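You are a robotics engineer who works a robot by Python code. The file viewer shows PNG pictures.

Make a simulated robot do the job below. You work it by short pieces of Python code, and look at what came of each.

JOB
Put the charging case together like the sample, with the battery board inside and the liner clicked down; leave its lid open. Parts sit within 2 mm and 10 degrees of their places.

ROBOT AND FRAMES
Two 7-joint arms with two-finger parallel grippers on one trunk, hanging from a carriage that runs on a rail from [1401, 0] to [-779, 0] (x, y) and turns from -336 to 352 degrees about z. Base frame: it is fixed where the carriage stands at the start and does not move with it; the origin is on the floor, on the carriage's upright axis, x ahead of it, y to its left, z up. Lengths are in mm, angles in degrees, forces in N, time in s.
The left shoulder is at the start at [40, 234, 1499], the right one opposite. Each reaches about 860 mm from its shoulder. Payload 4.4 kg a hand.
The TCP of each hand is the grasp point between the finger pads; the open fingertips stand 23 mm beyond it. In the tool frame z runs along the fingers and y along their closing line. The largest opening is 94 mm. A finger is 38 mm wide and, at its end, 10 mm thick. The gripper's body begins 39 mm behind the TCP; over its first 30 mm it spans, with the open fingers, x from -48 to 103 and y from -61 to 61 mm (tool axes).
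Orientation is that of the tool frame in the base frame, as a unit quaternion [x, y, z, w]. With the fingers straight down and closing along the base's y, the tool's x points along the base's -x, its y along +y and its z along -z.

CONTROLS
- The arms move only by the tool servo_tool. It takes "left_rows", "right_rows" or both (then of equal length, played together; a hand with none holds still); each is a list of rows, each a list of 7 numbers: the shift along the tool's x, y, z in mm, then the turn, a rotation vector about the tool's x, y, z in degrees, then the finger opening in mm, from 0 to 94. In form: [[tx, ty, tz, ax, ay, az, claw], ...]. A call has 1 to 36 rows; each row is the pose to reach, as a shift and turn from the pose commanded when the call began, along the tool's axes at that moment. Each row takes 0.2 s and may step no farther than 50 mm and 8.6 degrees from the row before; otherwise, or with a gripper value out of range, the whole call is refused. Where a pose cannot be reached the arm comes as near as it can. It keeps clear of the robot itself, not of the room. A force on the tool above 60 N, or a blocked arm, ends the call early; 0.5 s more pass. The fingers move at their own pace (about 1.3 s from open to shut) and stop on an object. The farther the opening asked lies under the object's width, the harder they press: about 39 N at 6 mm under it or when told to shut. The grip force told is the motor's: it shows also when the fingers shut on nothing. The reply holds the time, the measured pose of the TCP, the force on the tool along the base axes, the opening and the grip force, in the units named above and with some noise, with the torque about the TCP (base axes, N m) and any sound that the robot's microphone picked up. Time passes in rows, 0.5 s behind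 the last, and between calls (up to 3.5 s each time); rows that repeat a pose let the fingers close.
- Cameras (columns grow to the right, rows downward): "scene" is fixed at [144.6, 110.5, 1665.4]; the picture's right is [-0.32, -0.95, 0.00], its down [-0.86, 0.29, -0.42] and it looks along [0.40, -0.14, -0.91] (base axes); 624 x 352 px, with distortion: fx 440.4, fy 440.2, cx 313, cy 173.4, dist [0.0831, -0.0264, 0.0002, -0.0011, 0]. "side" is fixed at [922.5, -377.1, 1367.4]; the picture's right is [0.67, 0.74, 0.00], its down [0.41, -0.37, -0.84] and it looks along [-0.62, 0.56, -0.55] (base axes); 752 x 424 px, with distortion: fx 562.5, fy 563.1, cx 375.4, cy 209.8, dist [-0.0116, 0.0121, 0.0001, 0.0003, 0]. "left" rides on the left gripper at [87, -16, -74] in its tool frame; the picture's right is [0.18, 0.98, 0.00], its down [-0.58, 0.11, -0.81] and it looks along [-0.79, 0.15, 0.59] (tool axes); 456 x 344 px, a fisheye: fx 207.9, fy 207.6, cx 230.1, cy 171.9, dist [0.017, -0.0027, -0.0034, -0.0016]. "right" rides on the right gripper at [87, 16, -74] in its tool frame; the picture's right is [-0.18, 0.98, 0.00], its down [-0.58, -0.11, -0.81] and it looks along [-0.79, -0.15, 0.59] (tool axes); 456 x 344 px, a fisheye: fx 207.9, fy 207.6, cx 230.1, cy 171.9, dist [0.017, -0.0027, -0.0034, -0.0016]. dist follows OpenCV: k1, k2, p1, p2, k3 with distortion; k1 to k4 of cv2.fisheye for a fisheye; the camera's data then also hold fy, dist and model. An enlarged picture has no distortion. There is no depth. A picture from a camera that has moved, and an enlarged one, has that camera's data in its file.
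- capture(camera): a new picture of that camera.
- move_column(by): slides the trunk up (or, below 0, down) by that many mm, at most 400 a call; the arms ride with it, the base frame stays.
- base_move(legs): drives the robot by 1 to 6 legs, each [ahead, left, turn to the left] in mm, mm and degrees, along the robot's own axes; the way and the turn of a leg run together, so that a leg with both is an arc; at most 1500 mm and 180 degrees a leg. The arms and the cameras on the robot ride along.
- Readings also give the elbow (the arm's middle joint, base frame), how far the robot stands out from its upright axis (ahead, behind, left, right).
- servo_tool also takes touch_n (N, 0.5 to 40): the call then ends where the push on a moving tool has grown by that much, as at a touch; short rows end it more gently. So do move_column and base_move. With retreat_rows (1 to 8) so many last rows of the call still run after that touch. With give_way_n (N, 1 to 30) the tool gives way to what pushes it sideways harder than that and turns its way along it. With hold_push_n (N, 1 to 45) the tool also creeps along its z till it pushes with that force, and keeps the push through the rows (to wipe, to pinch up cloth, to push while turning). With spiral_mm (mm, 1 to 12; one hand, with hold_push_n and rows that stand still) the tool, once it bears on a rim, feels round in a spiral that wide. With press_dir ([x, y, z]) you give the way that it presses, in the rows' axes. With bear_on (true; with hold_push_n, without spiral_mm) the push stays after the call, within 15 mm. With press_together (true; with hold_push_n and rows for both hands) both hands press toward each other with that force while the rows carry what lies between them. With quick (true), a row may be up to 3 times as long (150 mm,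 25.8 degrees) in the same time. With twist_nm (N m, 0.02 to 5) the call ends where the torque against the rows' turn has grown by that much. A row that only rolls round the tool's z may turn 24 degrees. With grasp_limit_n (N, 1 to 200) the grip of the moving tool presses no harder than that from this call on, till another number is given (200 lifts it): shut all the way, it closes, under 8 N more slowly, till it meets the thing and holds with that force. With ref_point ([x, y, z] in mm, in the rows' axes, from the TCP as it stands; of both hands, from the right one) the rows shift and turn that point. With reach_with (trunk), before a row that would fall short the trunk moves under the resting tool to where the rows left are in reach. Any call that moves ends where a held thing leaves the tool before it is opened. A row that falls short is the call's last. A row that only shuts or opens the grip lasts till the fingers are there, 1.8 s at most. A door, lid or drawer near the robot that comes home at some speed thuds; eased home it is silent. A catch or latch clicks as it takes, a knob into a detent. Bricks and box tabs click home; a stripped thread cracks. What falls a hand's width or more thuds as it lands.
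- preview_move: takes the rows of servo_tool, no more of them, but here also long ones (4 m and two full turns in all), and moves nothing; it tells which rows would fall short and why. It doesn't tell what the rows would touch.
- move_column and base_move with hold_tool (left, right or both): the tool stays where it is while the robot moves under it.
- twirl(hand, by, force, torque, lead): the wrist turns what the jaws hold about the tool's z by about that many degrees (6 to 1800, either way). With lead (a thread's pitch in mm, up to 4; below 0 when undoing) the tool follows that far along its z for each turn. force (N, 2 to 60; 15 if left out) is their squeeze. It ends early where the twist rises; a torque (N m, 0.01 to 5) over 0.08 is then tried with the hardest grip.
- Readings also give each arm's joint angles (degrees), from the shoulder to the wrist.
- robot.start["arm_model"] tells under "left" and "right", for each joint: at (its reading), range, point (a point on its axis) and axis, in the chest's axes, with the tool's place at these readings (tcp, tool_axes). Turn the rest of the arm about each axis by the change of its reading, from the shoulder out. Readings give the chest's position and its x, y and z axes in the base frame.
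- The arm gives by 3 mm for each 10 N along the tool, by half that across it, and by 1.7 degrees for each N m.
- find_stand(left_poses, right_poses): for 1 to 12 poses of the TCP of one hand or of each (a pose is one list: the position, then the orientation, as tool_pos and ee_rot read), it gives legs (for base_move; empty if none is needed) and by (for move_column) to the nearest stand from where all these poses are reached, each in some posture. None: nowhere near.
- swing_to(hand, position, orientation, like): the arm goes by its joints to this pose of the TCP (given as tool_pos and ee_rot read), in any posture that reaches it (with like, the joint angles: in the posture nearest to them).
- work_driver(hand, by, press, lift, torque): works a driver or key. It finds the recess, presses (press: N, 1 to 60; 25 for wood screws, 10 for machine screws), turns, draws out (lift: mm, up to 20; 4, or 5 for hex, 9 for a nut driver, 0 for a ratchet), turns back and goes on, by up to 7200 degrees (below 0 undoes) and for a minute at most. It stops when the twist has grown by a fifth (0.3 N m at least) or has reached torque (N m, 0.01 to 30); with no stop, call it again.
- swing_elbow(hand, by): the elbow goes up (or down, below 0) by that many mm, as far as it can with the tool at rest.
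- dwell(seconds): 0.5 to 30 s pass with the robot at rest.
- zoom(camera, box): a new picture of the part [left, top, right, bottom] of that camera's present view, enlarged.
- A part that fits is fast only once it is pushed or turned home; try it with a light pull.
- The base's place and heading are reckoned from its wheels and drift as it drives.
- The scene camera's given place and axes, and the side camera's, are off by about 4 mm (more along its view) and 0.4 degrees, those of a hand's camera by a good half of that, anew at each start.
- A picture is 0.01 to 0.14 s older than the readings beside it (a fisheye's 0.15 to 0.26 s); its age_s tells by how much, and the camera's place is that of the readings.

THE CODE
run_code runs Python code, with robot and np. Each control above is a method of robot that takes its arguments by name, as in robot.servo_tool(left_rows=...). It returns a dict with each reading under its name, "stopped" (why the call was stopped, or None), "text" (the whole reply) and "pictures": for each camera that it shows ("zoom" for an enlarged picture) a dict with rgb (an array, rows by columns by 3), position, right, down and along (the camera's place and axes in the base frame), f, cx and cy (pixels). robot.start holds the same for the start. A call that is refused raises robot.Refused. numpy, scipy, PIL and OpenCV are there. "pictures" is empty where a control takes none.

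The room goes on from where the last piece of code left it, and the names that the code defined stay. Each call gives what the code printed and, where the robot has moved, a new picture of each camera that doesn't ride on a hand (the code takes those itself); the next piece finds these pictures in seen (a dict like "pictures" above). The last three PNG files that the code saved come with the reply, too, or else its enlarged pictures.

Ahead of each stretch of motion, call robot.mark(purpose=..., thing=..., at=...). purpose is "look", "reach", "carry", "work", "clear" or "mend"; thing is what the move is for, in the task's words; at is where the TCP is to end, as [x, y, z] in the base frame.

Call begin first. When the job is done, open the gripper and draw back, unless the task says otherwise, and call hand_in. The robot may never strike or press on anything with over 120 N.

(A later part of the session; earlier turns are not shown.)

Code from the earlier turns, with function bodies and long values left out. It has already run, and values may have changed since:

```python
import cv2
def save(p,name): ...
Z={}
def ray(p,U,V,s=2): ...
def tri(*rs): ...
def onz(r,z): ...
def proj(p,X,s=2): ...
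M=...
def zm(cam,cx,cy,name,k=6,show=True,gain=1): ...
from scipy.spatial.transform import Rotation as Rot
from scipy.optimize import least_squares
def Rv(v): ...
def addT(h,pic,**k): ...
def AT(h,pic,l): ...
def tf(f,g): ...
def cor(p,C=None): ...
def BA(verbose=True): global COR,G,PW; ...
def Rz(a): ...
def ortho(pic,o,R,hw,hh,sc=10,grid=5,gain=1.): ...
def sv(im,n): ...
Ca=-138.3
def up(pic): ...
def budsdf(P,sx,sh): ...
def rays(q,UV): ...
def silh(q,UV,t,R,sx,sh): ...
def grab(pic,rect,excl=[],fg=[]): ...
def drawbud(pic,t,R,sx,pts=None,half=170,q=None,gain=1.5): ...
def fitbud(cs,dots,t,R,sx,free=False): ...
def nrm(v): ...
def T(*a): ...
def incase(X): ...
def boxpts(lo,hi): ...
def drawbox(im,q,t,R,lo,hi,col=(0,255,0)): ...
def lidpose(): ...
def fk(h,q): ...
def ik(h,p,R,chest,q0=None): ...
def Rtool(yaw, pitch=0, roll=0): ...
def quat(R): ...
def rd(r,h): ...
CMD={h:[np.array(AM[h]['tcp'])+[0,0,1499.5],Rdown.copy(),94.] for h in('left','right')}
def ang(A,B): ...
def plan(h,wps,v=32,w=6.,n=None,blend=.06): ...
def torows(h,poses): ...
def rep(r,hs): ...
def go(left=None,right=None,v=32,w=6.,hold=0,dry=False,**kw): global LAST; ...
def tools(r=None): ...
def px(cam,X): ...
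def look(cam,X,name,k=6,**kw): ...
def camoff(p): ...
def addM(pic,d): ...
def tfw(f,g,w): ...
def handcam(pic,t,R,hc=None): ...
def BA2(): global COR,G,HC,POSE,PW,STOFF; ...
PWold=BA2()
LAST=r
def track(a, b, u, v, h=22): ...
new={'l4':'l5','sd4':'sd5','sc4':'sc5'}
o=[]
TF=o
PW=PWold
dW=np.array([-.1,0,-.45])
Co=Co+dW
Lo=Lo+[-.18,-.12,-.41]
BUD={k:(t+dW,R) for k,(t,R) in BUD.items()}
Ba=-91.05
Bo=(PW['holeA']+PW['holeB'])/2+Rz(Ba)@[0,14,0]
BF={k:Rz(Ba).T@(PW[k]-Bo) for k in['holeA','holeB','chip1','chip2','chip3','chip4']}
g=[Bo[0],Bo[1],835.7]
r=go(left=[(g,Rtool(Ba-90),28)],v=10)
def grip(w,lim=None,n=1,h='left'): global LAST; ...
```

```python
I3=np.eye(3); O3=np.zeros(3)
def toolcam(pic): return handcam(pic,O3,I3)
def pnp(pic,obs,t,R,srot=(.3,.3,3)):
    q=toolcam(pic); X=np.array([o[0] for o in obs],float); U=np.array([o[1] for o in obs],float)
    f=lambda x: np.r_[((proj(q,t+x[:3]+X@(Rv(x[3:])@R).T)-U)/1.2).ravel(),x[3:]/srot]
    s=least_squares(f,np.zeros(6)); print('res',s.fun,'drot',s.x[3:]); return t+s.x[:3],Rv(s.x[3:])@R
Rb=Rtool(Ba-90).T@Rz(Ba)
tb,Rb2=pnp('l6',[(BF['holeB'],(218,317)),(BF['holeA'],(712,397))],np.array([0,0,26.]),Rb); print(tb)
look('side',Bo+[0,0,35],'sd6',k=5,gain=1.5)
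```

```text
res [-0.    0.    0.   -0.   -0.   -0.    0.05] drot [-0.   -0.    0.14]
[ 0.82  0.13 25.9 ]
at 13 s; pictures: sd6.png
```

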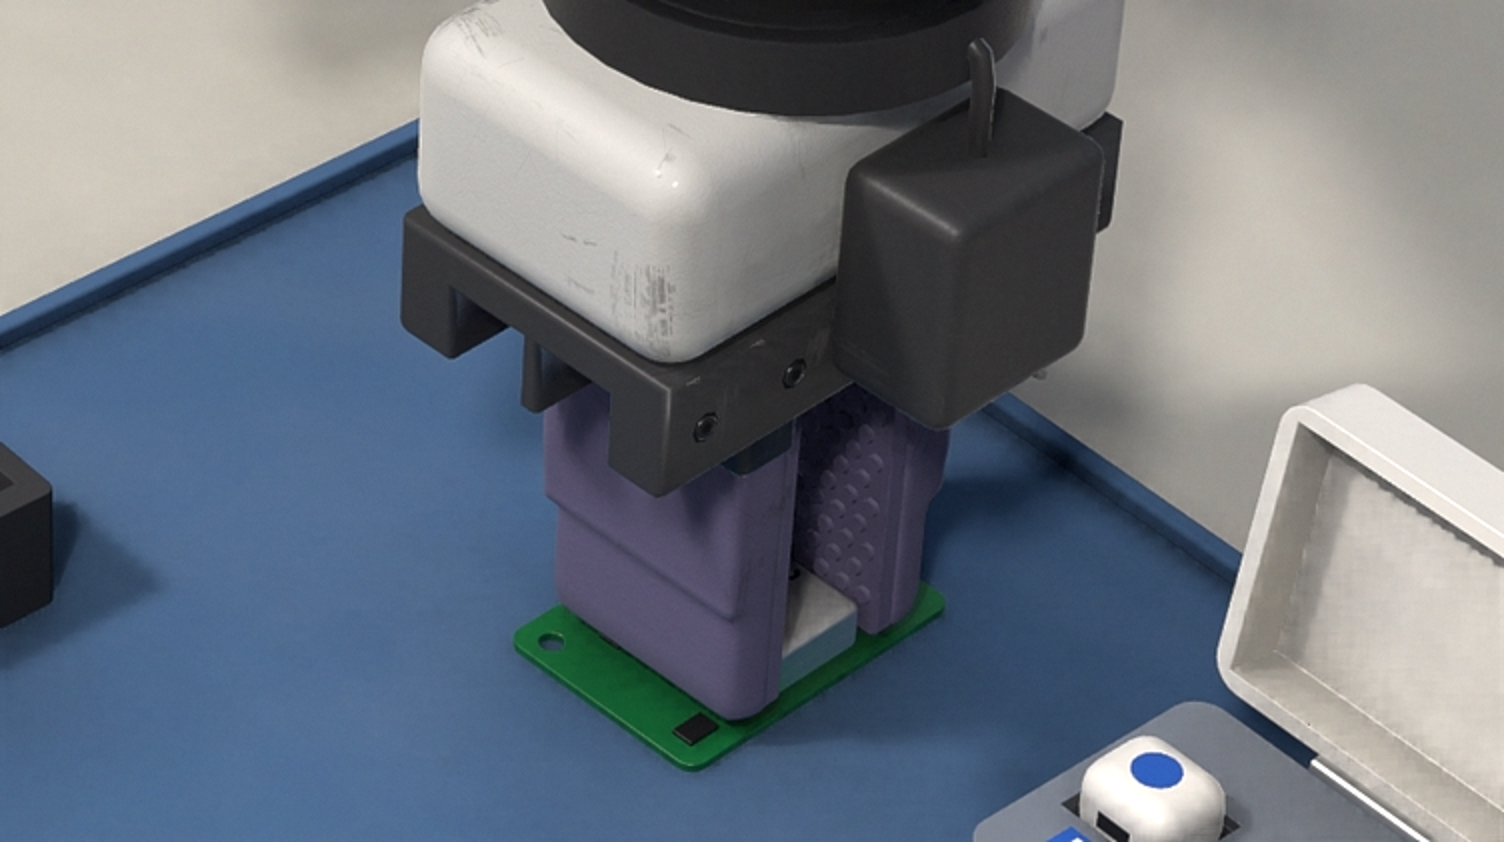

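```python
RC=Rtool(Ca-90); tgt=Co-RC@[tb[0],tb[1],0]
robot.mark(purpose='carry',thing='battery board',at=[float(tgt[0]),float(tgt[1]),839])
p=CMD['left'][0]; fr=RC[:,0]
r=go(left=[([p[0]+5,p[1]-8,880],Rtool(170),0),(np.r_[(tgt+10*fr)[:2],882],RC,0),(np.r_[tgt[:2],863.5],RC,0)],v=20,hold=2)
look('left',Co+[0,0,0],'l7',k=3,gain=1.3); look('side',Co+[0,0,45],'sd7',k=4,gain=1.5); look('scene',Co+[0,0,30],'sc7',k=5,gain=1.5)
```

```text
t 16.8 stopped: stopped in row 13 (left hand): the held thing left the tool; the commanded pose is now the measured one chest [-0.1, 0.1, 1329.6] out [556.0, 94.0, 456.0, 552.0]
left pos [574.2  29.7 862.8] err [0. 0. 0.] rot err [ 0.12 -0.3   0.14] F [-1.3, 0.1, 0.5] T [0.03, 0.0, 0.02] w 0.0 g 0.1 
  q [22.0, 24.6, -26.0, 85.6, 30.6, -95.8, -1.2] elbow [337.6, 254.3, 1018.5]
  left_mean force : [-0.38, -0.21, 1.76]
  right_mean force : [0.24, -0.32, -0.34]
  left joints allow a turn about the tool's z of : [190.0, -190.0]
  stopped in row 13 (left hand) : the held thing left the tool; the commanded pose is now the measured one
at 17 s; pictures: scene, side, l7.png, sd7.png, sc7.png
```

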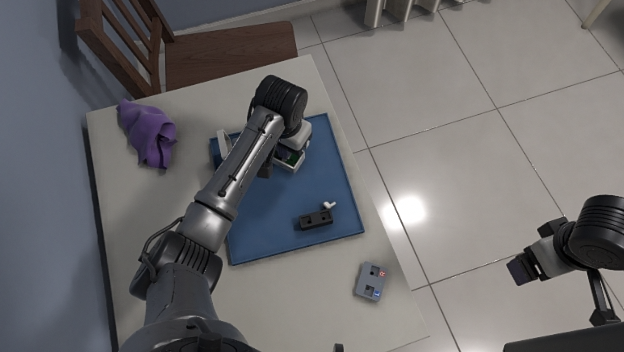

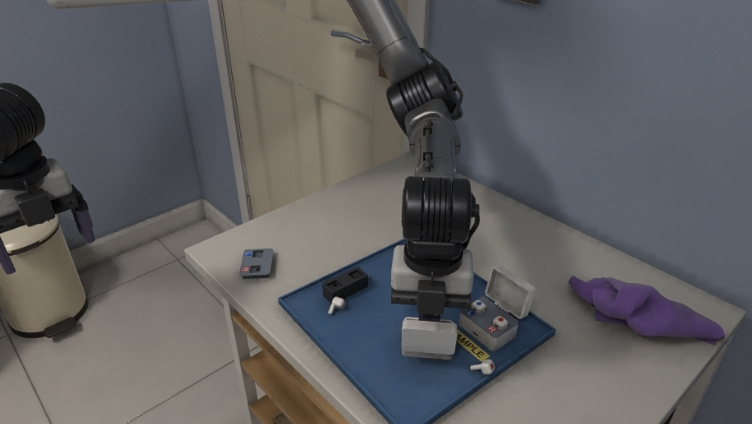

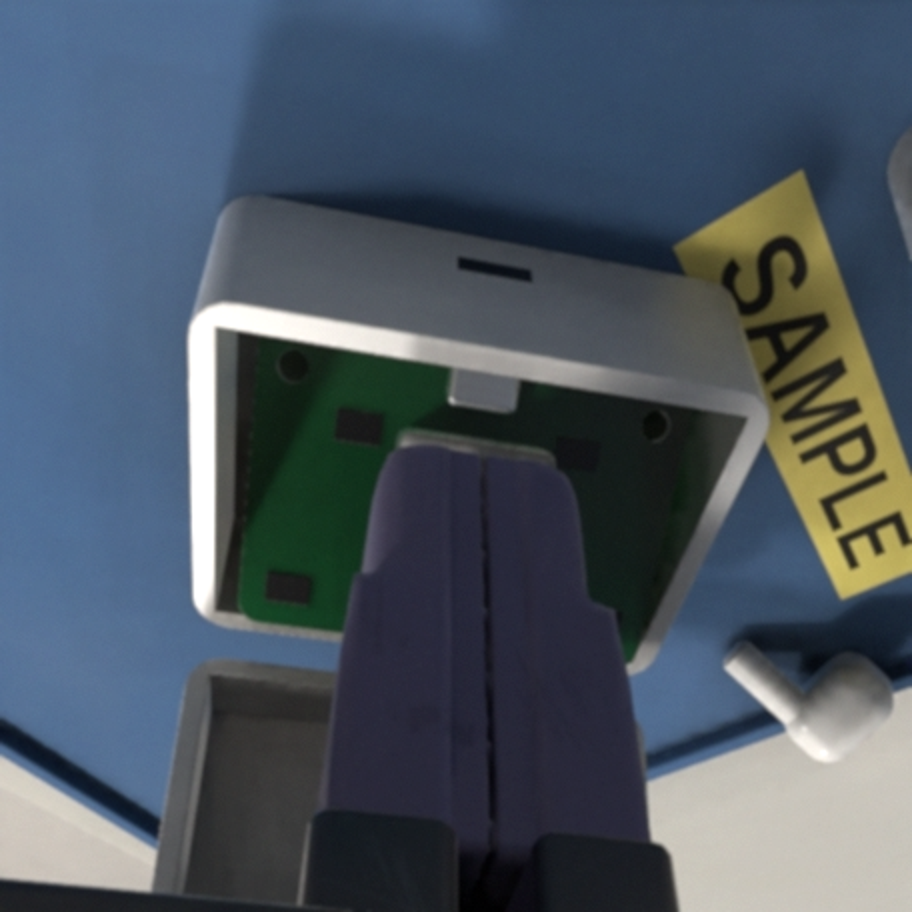

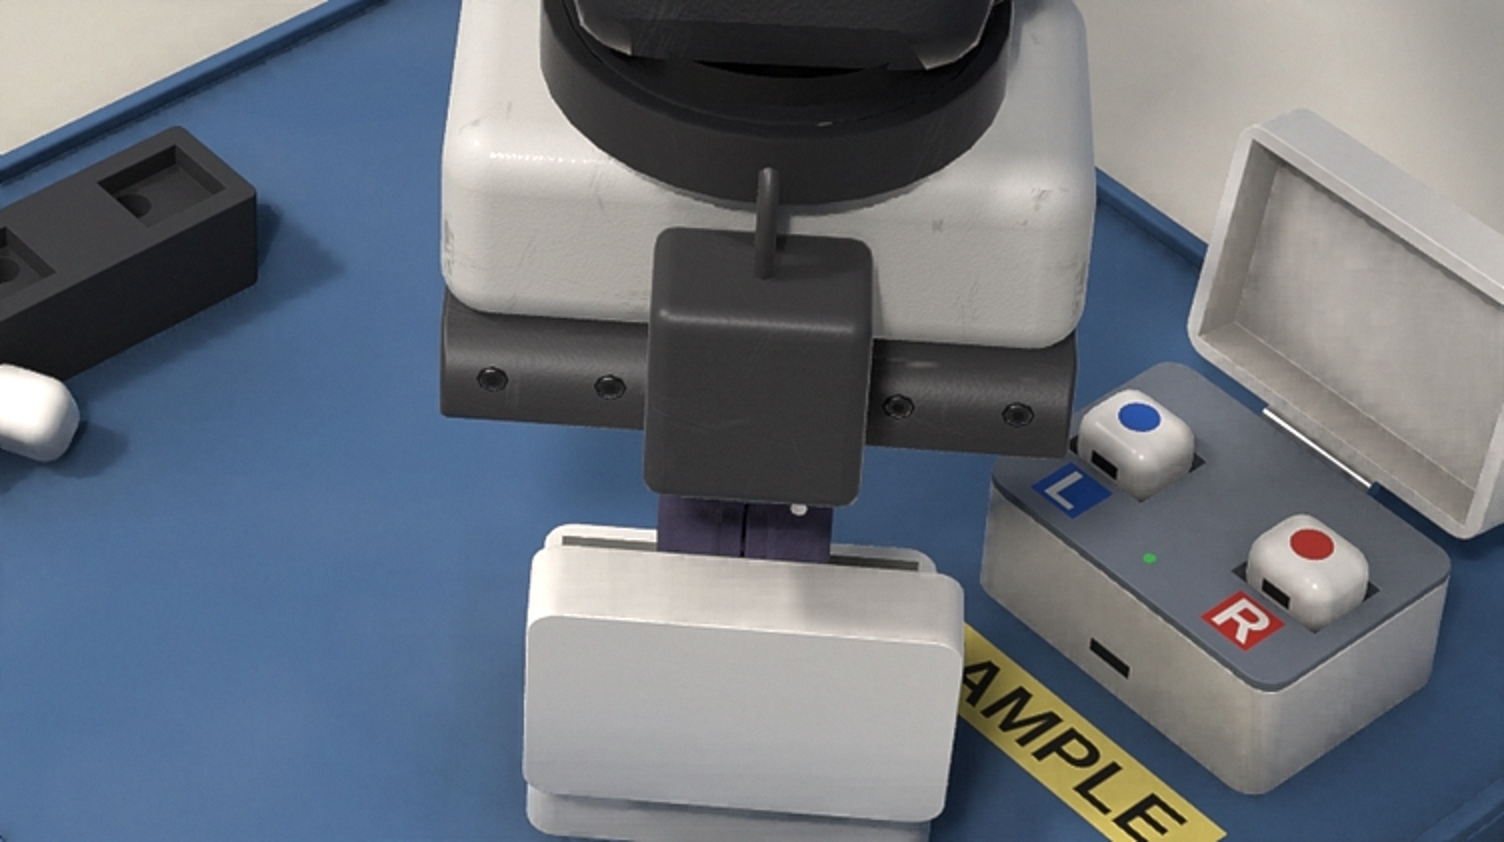

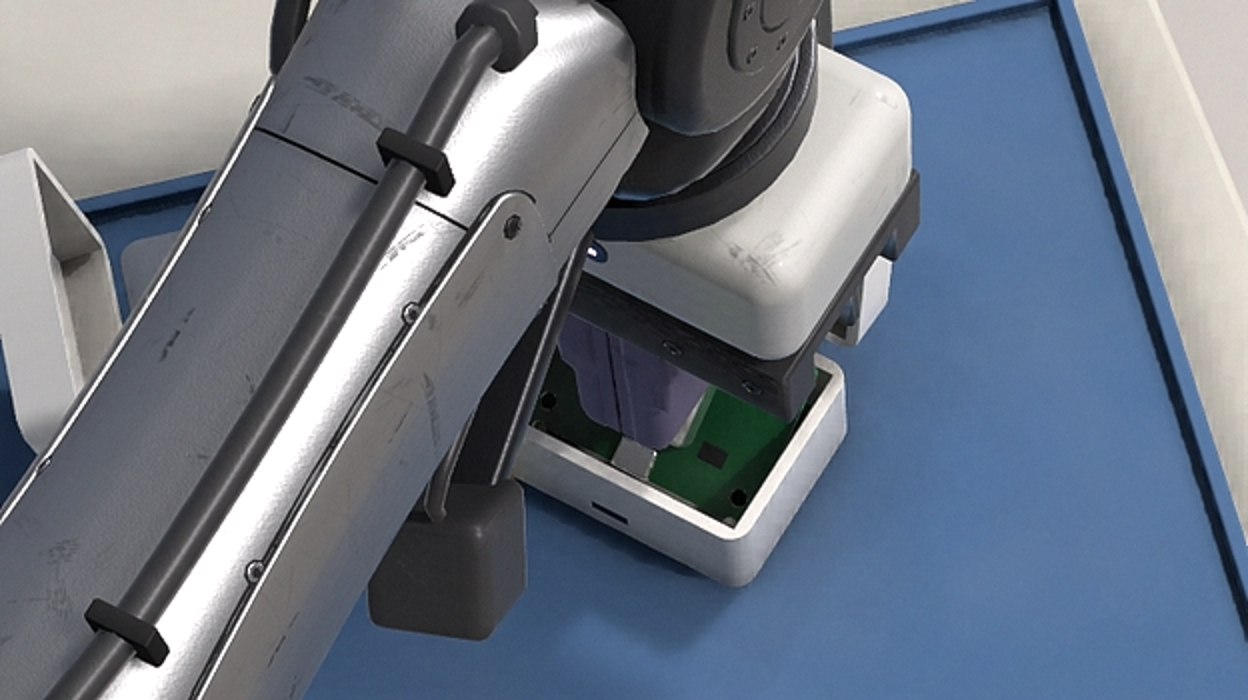

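```python
def cw(x,y,z=0): return Co+Rz(Ca)@[x,y,z]
def locate(wobs,tobs,h='left'):
    t,R=rd(LAST,h); t=t+[STOFF[0],STOFF[1],0]; w=LAST[h+'_width']
    def f(x):
        tt=t+x[:3]; RR=Rv(x[3:])@R; r=[]
        for pic,X,uv in wobs: r.append((proj(handcam(pic,tt,RR),X)-uv)/1.5)
        for pic,F,uv in tobs: r.append((proj(cor(pic),tt+RR@tfw(F,G,w))-uv)/1.2)
        return np.concatenate(r+[x/[1,1,1,.15,.15,.15]])
    s=least_squares(f,np.zeros(6),loss='soft_l1'); print('res',s.fun.round(1)); tt=t+s.x[:3]; RR=Rv(s.x[3:])@R
    print('tool',tt,'minus cmd',tt-CMD[h][0],'rot',np.degrees(Rot.from_matrix(RR@CMD[h][1].T).as_rotvec())); return tt,RR
S_=lambda a,b,c:('s',a,b,c)
t7,R7=locate([('l7',cw(30,-21),(217,328)),('l7',cw(-30,-21),(749,419)),('l7',cw(30,21),(215,611)),('l7',PW['lab3'],(803,170))],
 [('sd7',S_(-1,-1,1),(492,379)),('sd7',S_(-1,-1,2),(609,387)),('sd7',S_(-1,1,2),(898,407)),('sd7',S_(-1,1,1),(1017,414)),('sc7',S_(1,-1,1),(752,387)),('sc7',S_(1,-1,2),(672,348))])
print('tool in case',incase(t7))
def fitobj(obs,t,R,srot=100):
    f=lambda x: np.concatenate([proj(q,t+x[:3]+R@Rv(x[3:])@X)-uv for q,X,uv in obs]+[x[3:]/srot])
    s=least_squares(f,np.zeros(6)); print('res',s.fun.round(1)); return t+s.x[:3],R@Rv(s.x[3:])
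q=handcam('l7',t7,R7); qs=cor('sc7')
tB,RB=fitobj([(q,BF['holeB'],(292,366)),(q,BF['holeA'],(655,426)),(q,BF['chip3'],(359,426)),(q,BF['chip4'],(578,454)),(q,BF['chip2'],(289,587)),(qs,BF['holeB'],(739,497)),(qs,BF['holeA'],(548,401)),(qs,BF['chip3'],(711,455))],cw(0,3,-8),Rz(Ca))
print(incase(tB),np.degrees(Rot.from_matrix(Rz(Ca).T@RB).as_rotvec()))
for P in [(0,-19.5,-1.6),(0,19.5,-1.6),(0,19.5,0),(24,-14,-1.6),(0,-9.5,8),(0,16.5,8),(0,-9.5,0),(0,16.5,0)]: print(P,incase(tB+RB@P))
a=Z['sd_case']; look('side',[600,20,835],'sd7b',k=6,show=False); im=up('sd7b'); drawbox(im,cor('sd7b'),*lidpose(),[-33,0,1],[33,14,49]); drawbox(im,cor('sd7b'),Co,Rz(Ca),[-33,-24,-24],[33,24,0],(255,0,0)); sv(im,'a')
```

```text
res [-1.7 -1.  -1.9  0.5 -1.3  0.1  1.3  0.3 -0.8 -0.8  0.  -0.5 -0.6 -0.2  0.1  1.   0.6  0.4  1.2 -0.4 -0.1  1.1 -0.5 -0.7  1.6 -0.1]
tool [573.75  29.31 862.31] minus cmd [-0.45 -0.39 -0.49] rot [ 0.01 -0.06  0.12]
tool in case [ 0.15  2.51 30.46]
res [ 1.2 -0.8  1.  -0.3  0.7  2.1 -0.5  0.3 -0.6  0.5 -0.5  2.2  0.8  1.5  2.  -0.1  0.3 -0.   0. ]
[-1.77  3.95 -8.99] [28.99 -0.69  0.07]
(0, -19.5, -1.6) [ -1.67 -12.33 -19.84]
(0, 19.5, -1.6) [-1.83 21.78 -0.94]
(0, 19.5, 0) [-1.85 21.01  0.46]
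(24, -14, -1.6) [ 22.31  -7.56 -16.89]
(0, -9.5, 8) [-1.81 -8.23 -6.6 ]
(0, 16.5, 8) [-1.92 14.51  6.  ]
(0, -9.5, 0) [ -1.73  -4.36 -13.6 ]
(0, 16.5, 0) [-1.84 18.38 -1.  ]
at 17 s; pictures: a.png
```

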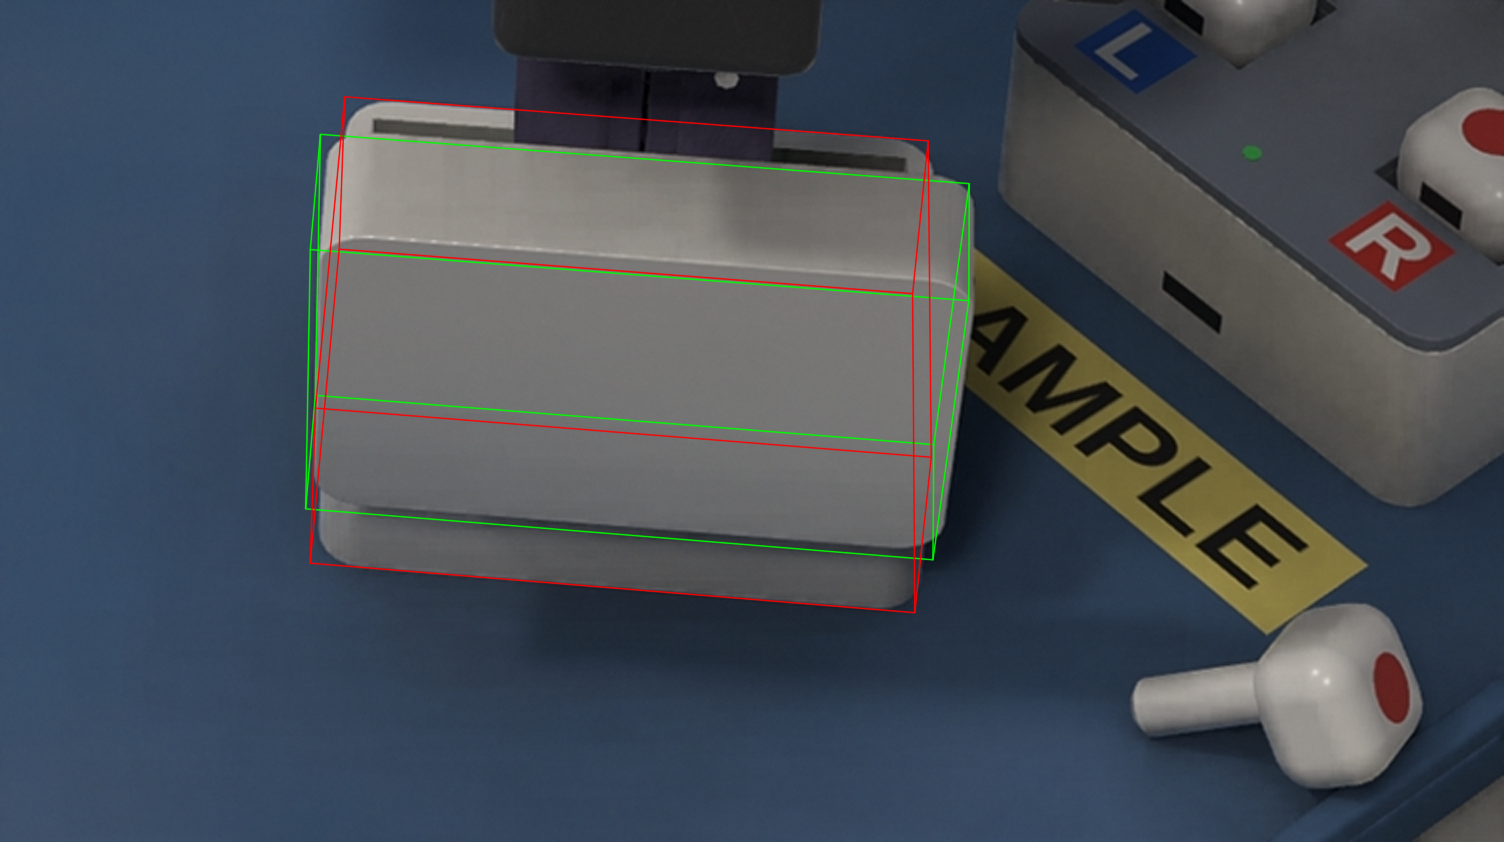

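```python
def edgeobs(pic,q,t,R,segs,rng=7,step=1.5):
    im=cv2.GaussianBlur(up(pic).astype('float32'),(0,0),1.2); out=[]
    for a,b in segs:
        a,b=np.array(a,float),np.array(b,float)
        for s in np.linspace(0,1,max(2,int(np.linalg.norm(b-a)/step))):
            X=a+s*(b-a); u=proj(q,t+R@X); d=nrm(proj(q,t+R@(X+.01*(b-a)))-u); n=np.array([-d[1],d[0]])
            if not(rng+4<u[0]<im.shape[1]-rng-4 and rng+4<u[1]<im.shape[0]-rng-4): continue
            ks=np.arange(-rng-1,rng+1.01,.25); P=(u+ks[:,None,None]*n+np.array([-3,-1.5,0,1.5,3])[None,:,None]*d).astype('float32')
            pr=cv2.remap(im,P[...,0],P[...,1],cv2.INTER_LINEAR).mean(1); g=np.linalg.norm(pr[8:]-pr[:-8],axis=1); i=g.argmax()
            if g[i]>1.5 and 0<i<len(g)-1: out.append((X,n,u+ks[i+4]*n))
    return out
def edgefit(views,t,R,srot=(.2,.2,3),st=(5,5,5),pts=[]):
    t0,R0=t,R; x=np.zeros(6)
    for rng in(10,5,4):
        O=[(q,edgeobs(pic,q,t,R,segs,rng)) for pic,q,segs in views]; O=[(q,*[np.array(k) for k in zip(*o)]) for q,o in O if o]
        f=lambda x: np.concatenate([((proj(q,t0+x[:3]+X@(R0@Rv(x[3:])).T)-U)*N).sum(1)/2 for q,X,N,U in O]+[(proj(q,t0+x[:3]+R0@Rv(x[3:])@X)-uv) for q,X,uv in pts]+[x[:3]/st,x[3:]/srot])
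        s=least_squares(f,x,loss='soft_l1',f_scale=1); x=s.x; t=t0+x[:3]; R=R0@Rv(x[3:])
    print('edgefit n',[len(o[1]) for o in O],'med',np.median(np.abs(s.fun))*2,'dx',x); return t,R
CIN=[((-29,-21,0),(29,-21,0)),((30,-20,0),(30,20,0)),((-30,-20,0),(-30,20,0)),((-29,21,0),(29,21,0))]
COUT=[((-27,-24,0),(27,-24,0)),((33,-18,0),(33,18,0)),((-33,-18,0),(-33,18,0)),((-27,24,0),(27,24,0))]
t,R=edgefit([('sc_case',cor('sc_case'),CIN+COUT),('sd_case',cor('sd_case'),[CIN[0],COUT[0]]),('r0_case',handcam('r0_case',*POSE['right',0]),CIN[:3]+COUT[:3])],Co,Rz(Ca)); print(incase(t))
t2,R2=edgefit([('l7',handcam('l7',t7,R7),CIN[:3]+COUT[:3])],Co,Rz(Ca)); print(incase(t2))
t3,R3=edgefit([('l7',handcam('l7',t7,R7),CIN[:3]+COUT[:3]),('sc7',cor('sc7'),[((-10,-21,0),(29,-21,0)),((-10,-24,0),(27,-24,0)),CIN[1],COUT[1]]),('sd7b',cor('sd7b'),[((12,-21,0),(29,-21,0)),((12,-24,0),(27,-24,0))])],Co,Rz(Ca)); print(incase(t3))
Co=t3; Ca=np.degrees(np.arctan2(R3[1,0],R3[0,0])); CMD['left'][0],CMD['left'][1]=t7,R7
Rg=Rtool(Ca-90,-18); pg=cw(-1.3,20.9,1.2)-Rg@[-19,0,23]
robot.mark(purpose='mend',thing='battery board',at=[float(v) for v in pg])
grip(28)
r=go(left=[(pg-5*Rg[:,2],Rg,28)],v=8,w=4,hold=2)
look('left',Co,'l8',k=3,gain=1.5); look('side',Co+[0,0,45],'sd8',k=4,gain=1.5); look('scene',Co+[0,0,20],'sc8',k=6,gain=1.6)
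```

```text
edgefit n [248, 74, 154] med 0.2517853899070879 dx [-0.11 -0.03 -0.12  0.01 -0.01  0.1 ]
[ 0.11 -0.05 -0.12]
edgefit n [174] med 0.27115943949055077 dx [-0.    0.25 -0.04 -0.03 -0.16  0.21]
[-0.16 -0.19 -0.04]
edgefit n [174, 99, 19] med 0.4695395885369602 dx [ 0.19  0.2  -0.01  0.74 -0.61  0.03]
[-0.27 -0.03 -0.01]
t 17.5 stopped: None chest [-0.1, 0.1, 1329.7] out [556.0, 94.0, 456.0, 552.0]
left pos [574.2  29.7 862.8] err [0.45 0.39 0.49] rot err [ 0.1  -0.24  0.02] F [0.4, 0.0, 0.0] T [0.0, -0.03, 0.0] w 28.0 g 0.1 
  q [22.0, 24.6, -26.1, 85.5, 30.6, -95.7, -1.2] elbow [337.6, 254.3, 1018.5]
  left_mean force : [0.21, 0.13, -0.09]
  right_mean force : [-0.2, -0.68, 0.18]
  left joints allow a turn about the tool's z of : [190.0, -190.0]
t 19.2 stopped: None chest [-0.2, 0.1, 1329.7] out [534.0, 94.0, 474.0, 552.0]
left pos [569.3  37.5 853.9] err [-0.17  0.81  0.1 ] rot err [ 0.14 -0.47  0.15] F [-0.1, 0.9, -0.1] T [0.0, -0.02, 0.0] w 28.0 g 0.1 
  q [12.2, 27.2, -21.0, 93.7, 30.1, -77.2, -2.4] elbow [295.6, 296.9, 1002.9]
  left_mean force : [-0.16, 0.23, -0.23]
  right_mean force : [-0.03, -0.06, -0.04]
  left joints allow a turn about the tool's z of : [200.0, -150.0]
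at 19 s; pictures: scene, side, l8.png, sd8.png, sc8.png
```

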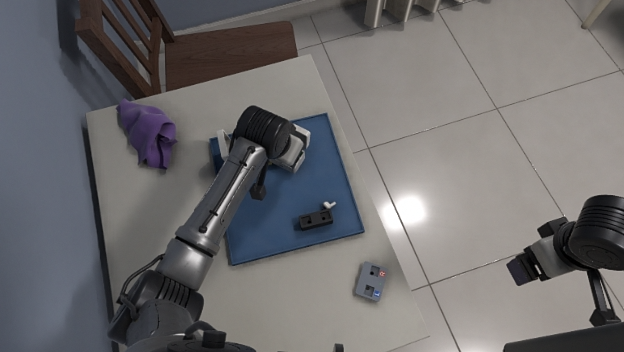

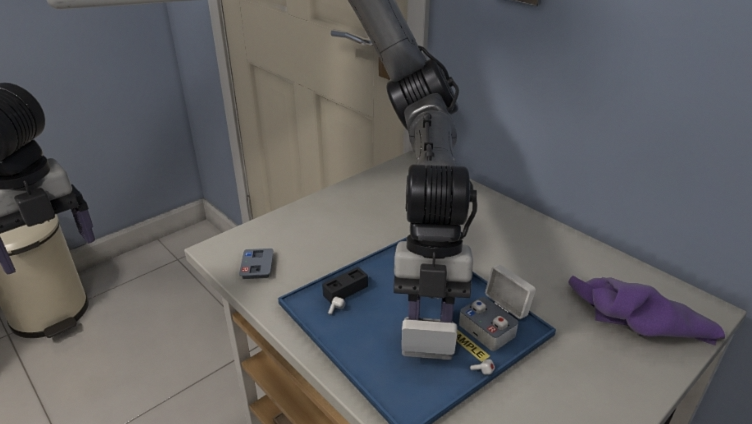

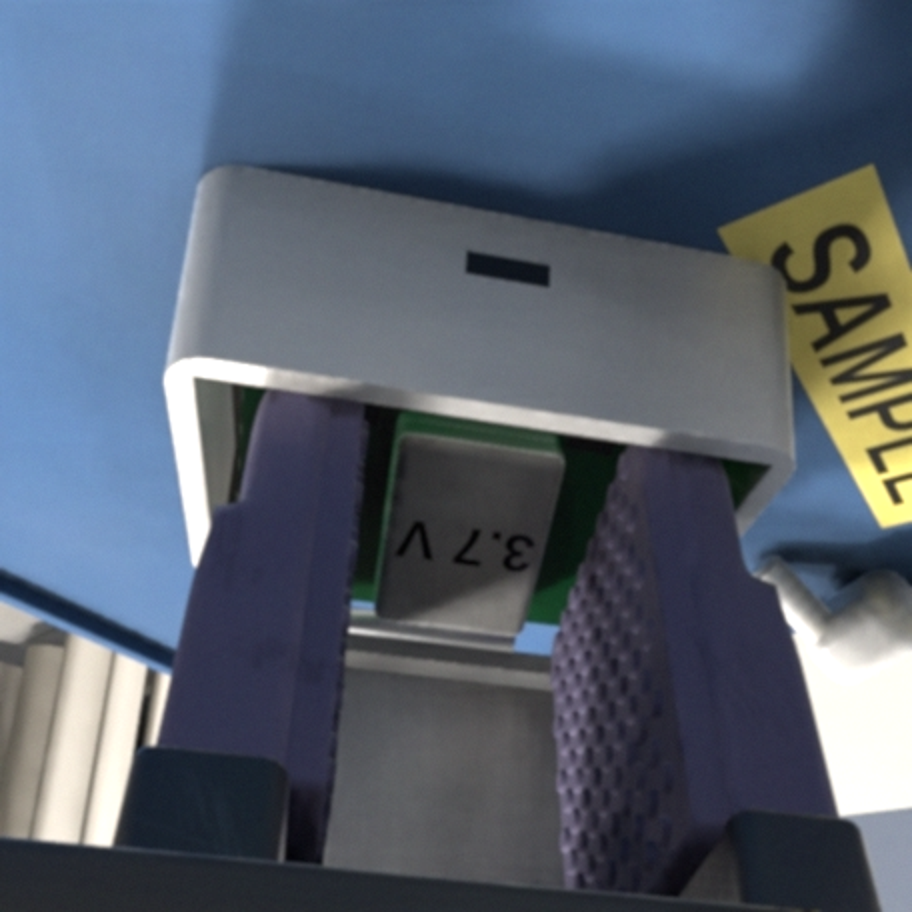

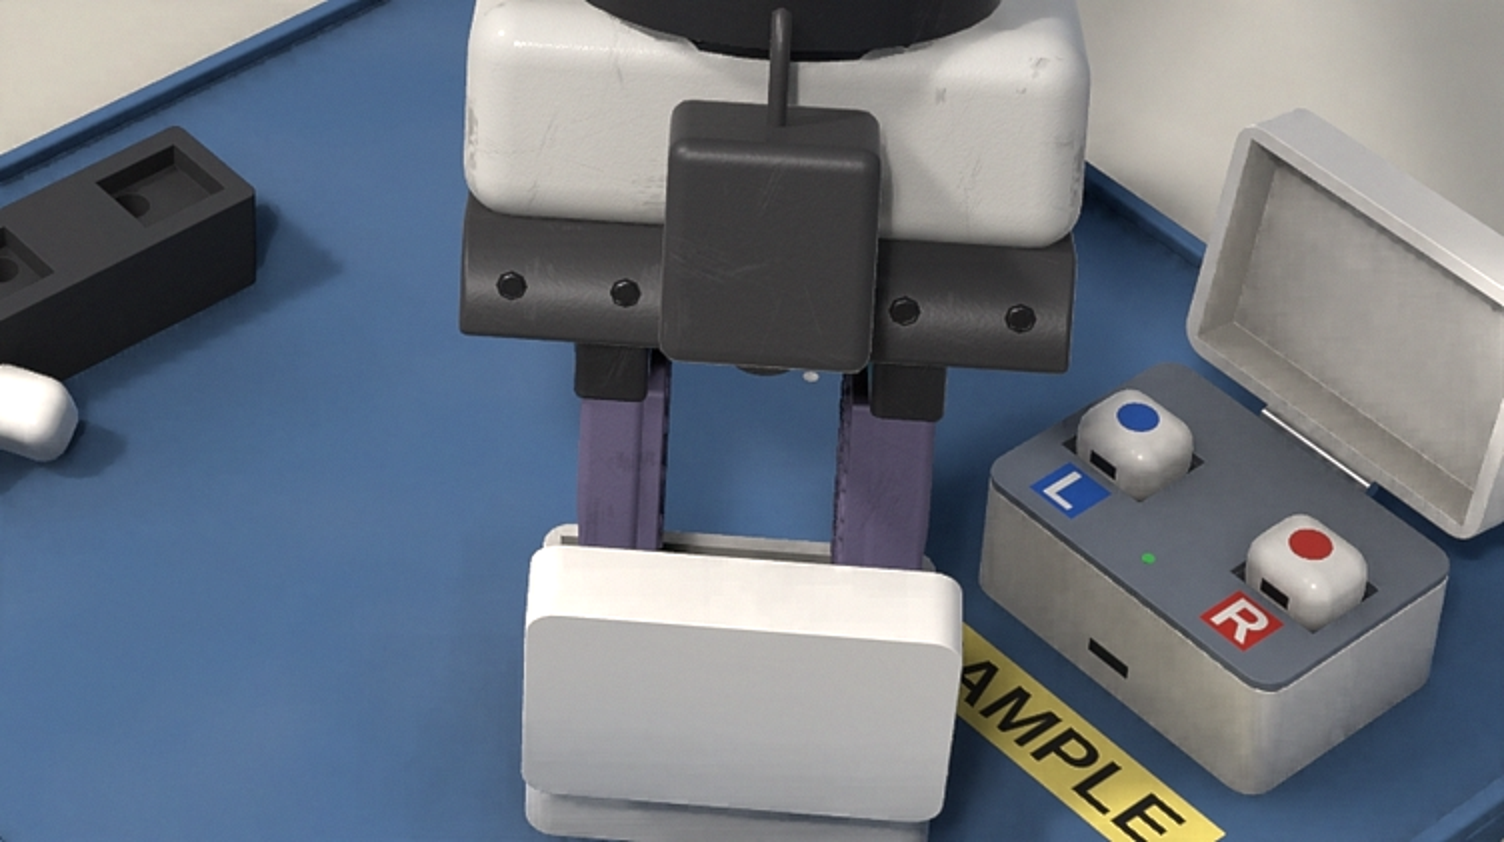

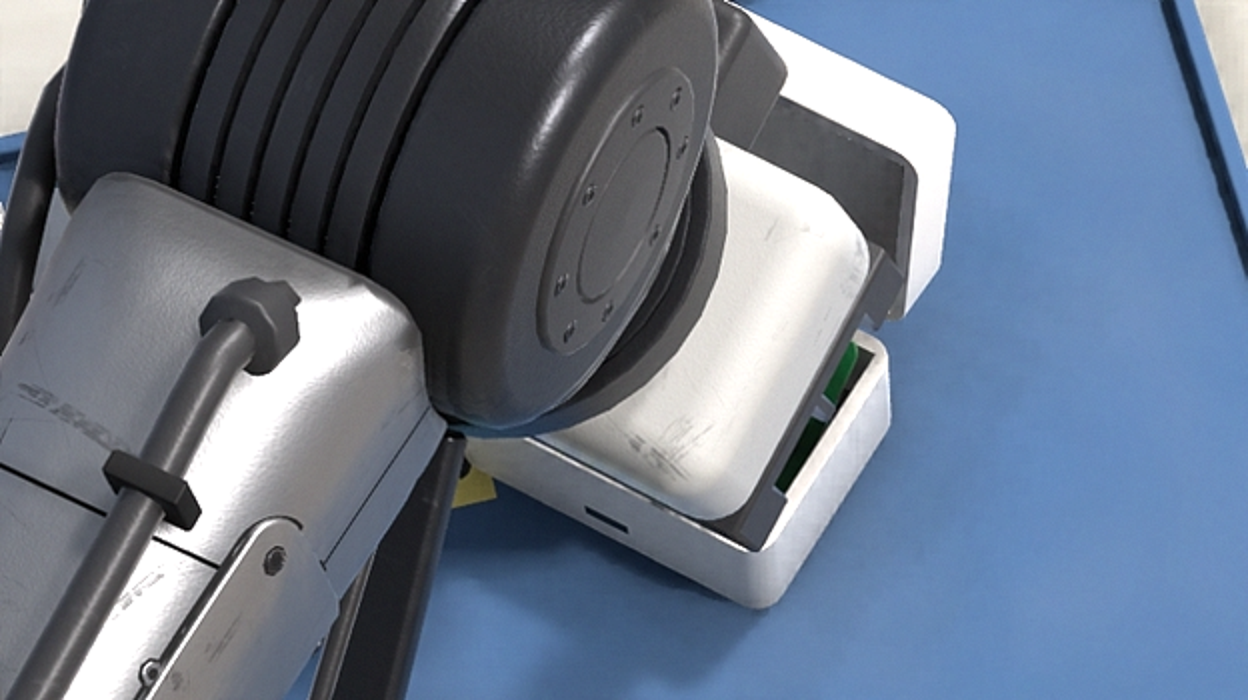

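```python
t8,R8=locate([('l8',cw(30,-21),(195,378)),('l8',cw(-30,-21),(773,464)),('l8',PW['lab3'],(874,165)),('l8',PW['lab2'],(882,527))],
 [('sd8',S_(-1,-1,1),(511,285)),('sd8',S_(-1,-1,2),(625,293)),('sd8',S_(-1,1,2),(904,311)),('sd8',S_(-1,1,1),(1020,318)),('sc8',('r',1,-1,0),(757,551))])
print('back corner',incase(t8+R8@[-19,0,23]),'front',incase(t8+R8@[19,0,23]))
print('in board',RB.T@(t8+R8@[-19,0,23]-tB),RB.T@(t8+R8@[19,0,23]-tB))
im=np.clip(up('l8')*1.6,0,255).astype('uint8'); q=handcam('l8',t8,R8)
drawbox(im,q,tB,RB,[-10,-9.5,0],[10,16.5,8]); drawbox(im,q,tB,RB,[-28.5,-19.5,-1.6],[28.5,19.5,0],(255,255,0)); drawbox(im,q,Co,Rz(Ca),[-33,-24,-24],[33,24,0],(255,0,0))
im2=np.clip(up('l6')*1.6,0,255).astype('uint8'); q=toolcam('l6'); drawbox(im2,q,tb,Rb2,[-10,-9.5,0],[10,16.5,8]); drawbox(im2,q,tb,Rb2,[-28.5,-19.5,-1.6],[28.5,19.5,0],(255,255,0)); drawbox(im2,q,O3,I3,[-19,9.55,3],[19,19.55,23],(255,0,0))
sv(np.hstack([im,im2]),'a')
```

```text
res [-0.6 -0.4 -1.9  2.3  0.5 -1.7  0.1  0.4 -0.4  0.1 -0.2 -0.4 -0.1 -0.3 -0.   0.1  0.4  0.4  0.3  0.8 -0.1 -0.1  1.3  0. ]
tool [569.27  36.87 853.81] minus cmd [-0.21  0.18  0.01] rot [ 0.13 -0.27  0.15]
back corner [-1.41 19.11  6.01] front [ -1.37 -17.01  -5.79]
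in board [ 0.23 20.5   5.78] [  0.2  -16.81  12.97]
at 19 s; pictures: a.png
```

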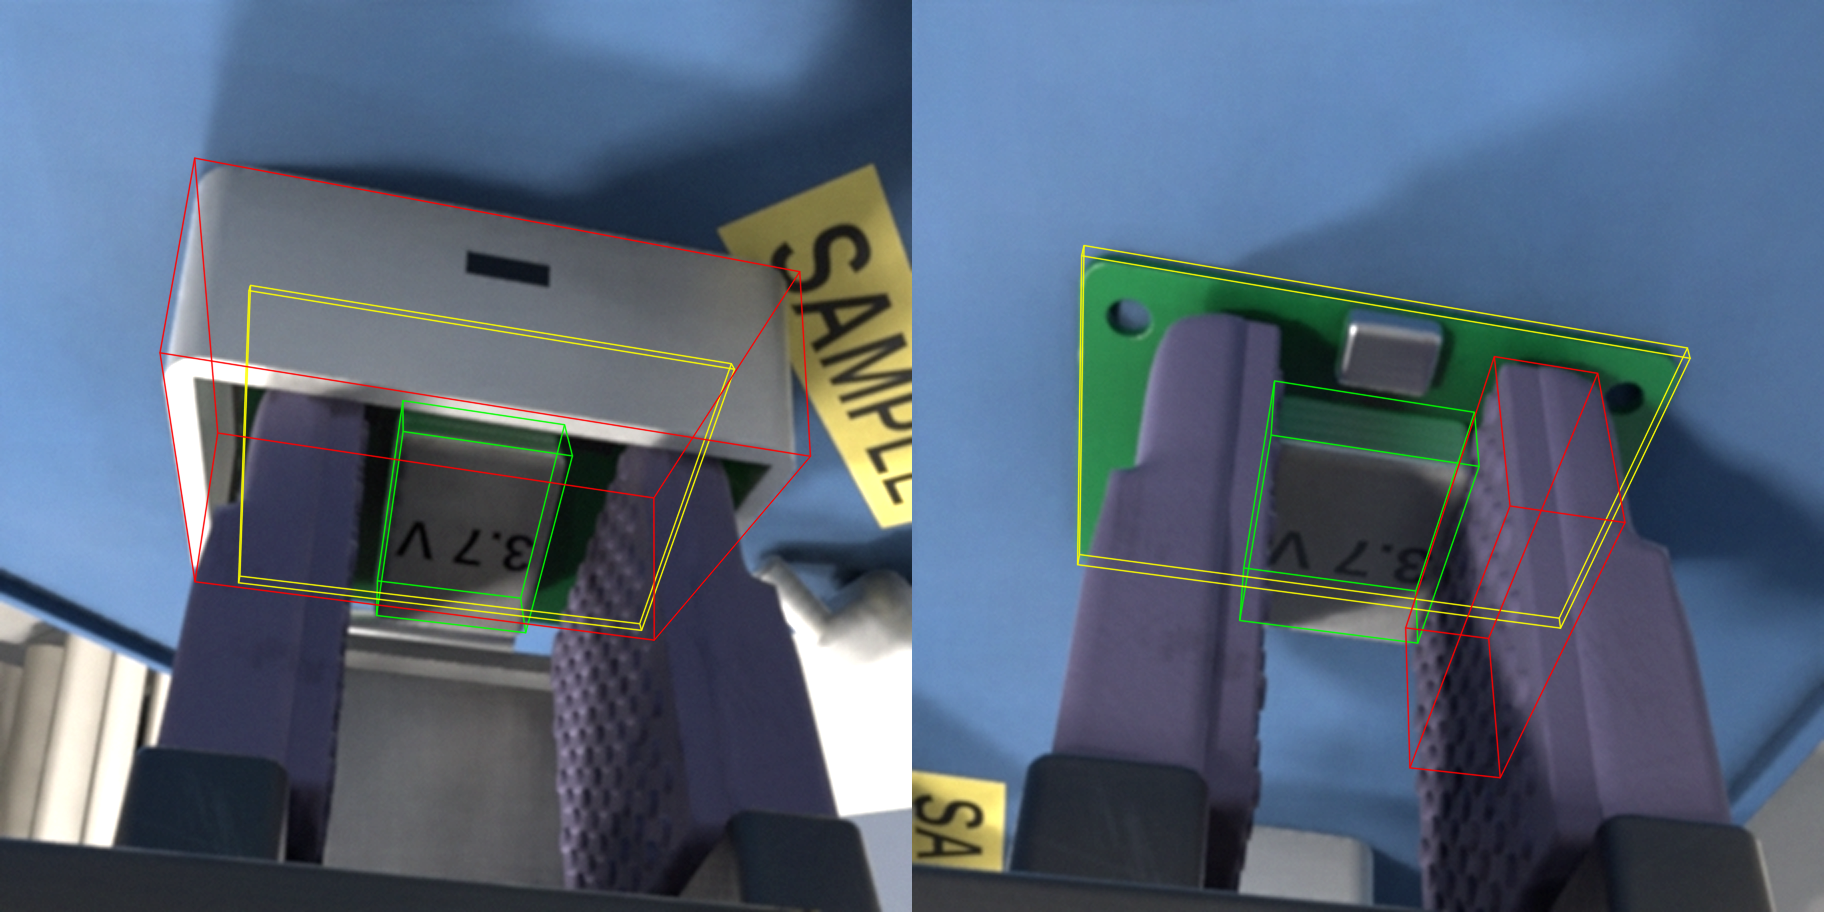

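```python
Rg=Rtool(Ca-90,-22); pg=cw(-1.3,20.9,0.8)-Rg@[-19,0,23]
robot.mark(purpose='mend',thing='battery board',at=[float(v) for v in pg])
r=go(left=[(pg,Rg,27)],v=3,w=2,touch_n=3)
grip(0,20,2)
look('left',Co,'l9',k=3,gain=1.5); look('side',Co+[0,0,45],'sd9',k=4,gain=1.5)
```

```text
t 20.3 stopped: None chest [-0.1, 0.2, 1329.7] out [532.0, 94.0, 474.0, 552.0]
left pos [569.6  37.3 847.7] err [-0.2   0.97  0.85] rot err [ 0.35 -0.26  0.24] F [-0.7, -0.1, 1.8] T [-0.08, -0.04, -0.01] w 28.0 g 0.2 
  q [10.5, 27.2, -20.1, 93.7, 29.9, -72.2, -3.3] elbow [287.0, 300.8, 1000.9]
  left joints allow a turn about the tool's z of : [260.0, -150.0]
t 21.5 stopped: None chest [-0.1, 0.1, 1329.7] out [530.0, 94.0, 474.0, 552.0]
left pos [569.3  37.5 847.5] err [-0.5   1.17  0.65] rot err [ 0.12 -0.28  0.11] F [0.0, 0.6, 0.7] T [-0.03, -0.02, 0.01] w 18.8 g 17.1 
  q [10.4, 27.2, -20.1, 93.8, 30.0, -72.1, -3.3] elbow [287.0, 300.8, 1000.9]
  left_mean force : [-0.34, -0.14, 0.53]
  right_mean force : [0.06, 0.12, 0.21]
  left joints allow a turn about the tool's z of : [260.0, -150.0]
at 22 s; pictures: scene, side, l9.png, sd9.png
```

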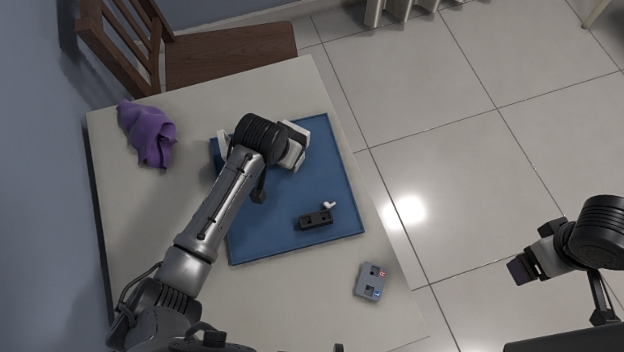

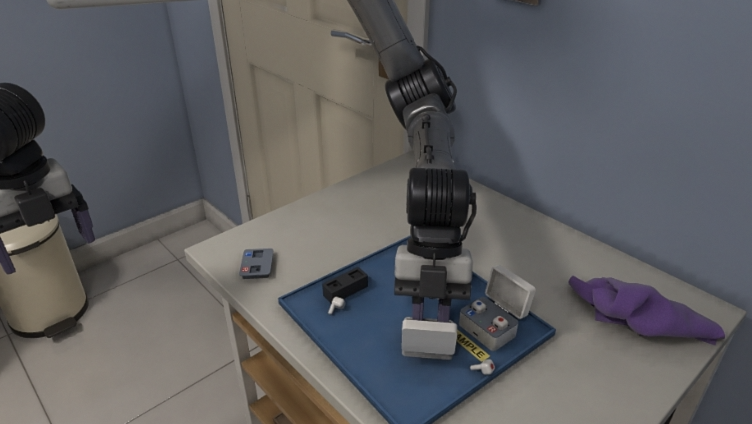

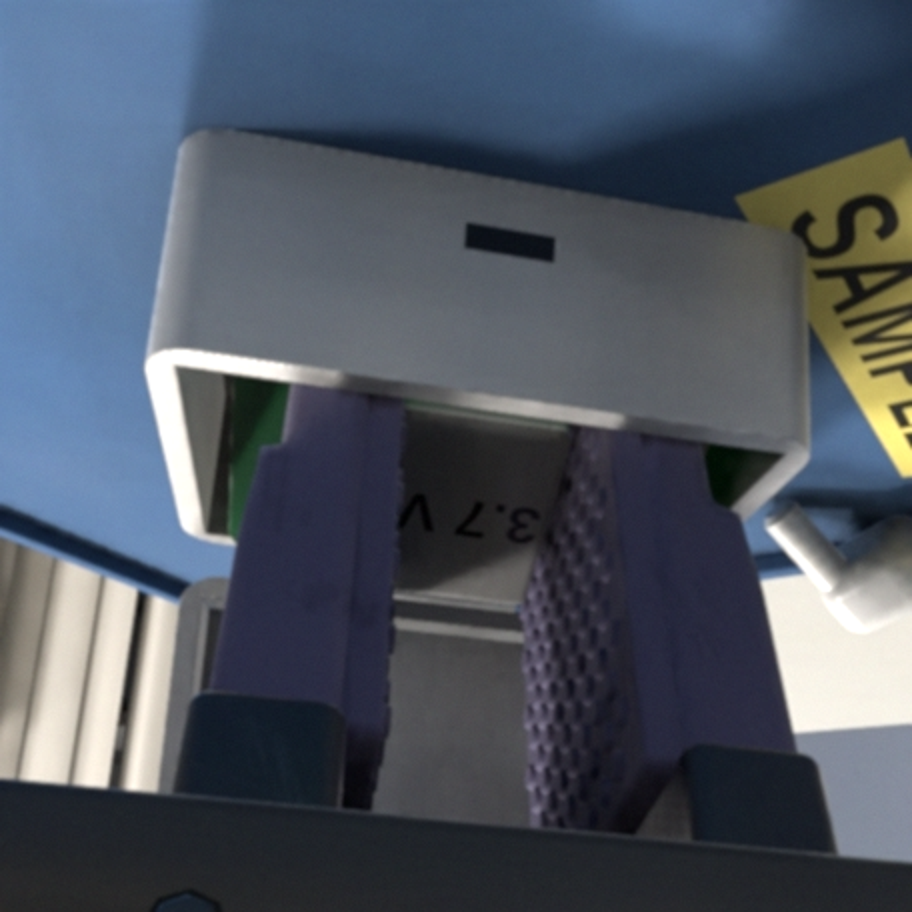

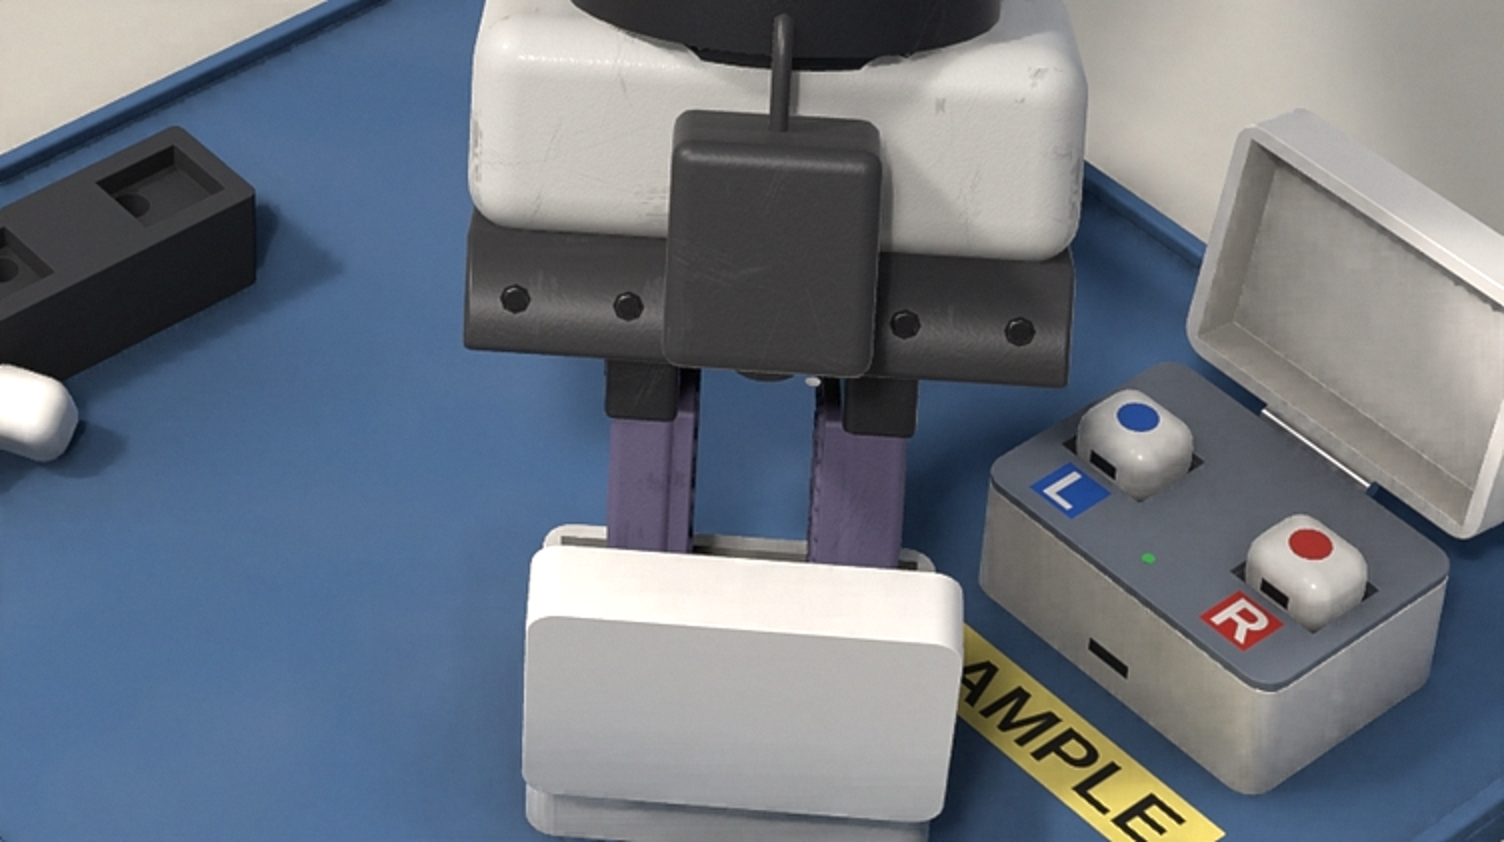

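```python
def bc(x,y,z,tilt):
    R=Rtool(Ca-90,-tilt); return (cw(x,y,z)-R@[-19,0,23],R,0)
robot.mark(purpose='carry',thing='battery board',at=[float(v) for v in bc(0,19.6,-16,0)[0]])
r=go(left=[bc(-1.0,21.2,5,21),bc(-.4,20.2,4,11),bc(0,19.4,2,0)],v=4,w=4,hold=2)
look('left',Co,'l10',k=3.4,gain=1.7); look('side',Co+[0,0,45],'sd10',k=4,gain=1.5); look('scene',Co+[0,0,10],'sc10',k=6,gain=2)
```

```text
t 23.6 stopped: None chest [-0.1, 0.2, 1329.7] out [553.0, 94.0, 458.0, 552.0]
left pos [571.3  30.5 856.2] err [-1.34 -0.68 -0.64] rot err [ 0.31 -0.14  0.11] F [0.1, -0.4, 0.3] T [-0.02, -0.03, 0.02] w 18.8 g 16.7 
  q [21.5, 24.7, -26.3, 85.3, 30.6, -95.1, -1.2] elbow [336.8, 262.3, 1016.4]
  left_mean force : [0.08, -0.32, -0.24]
  right_mean force : [-0.15, -0.28, -0.35]
  left joints allow a turn about the tool's z of : [190.0, -190.0]
at 24 s; pictures: scene, side, l10.png, sd10.png, sc10.png
```

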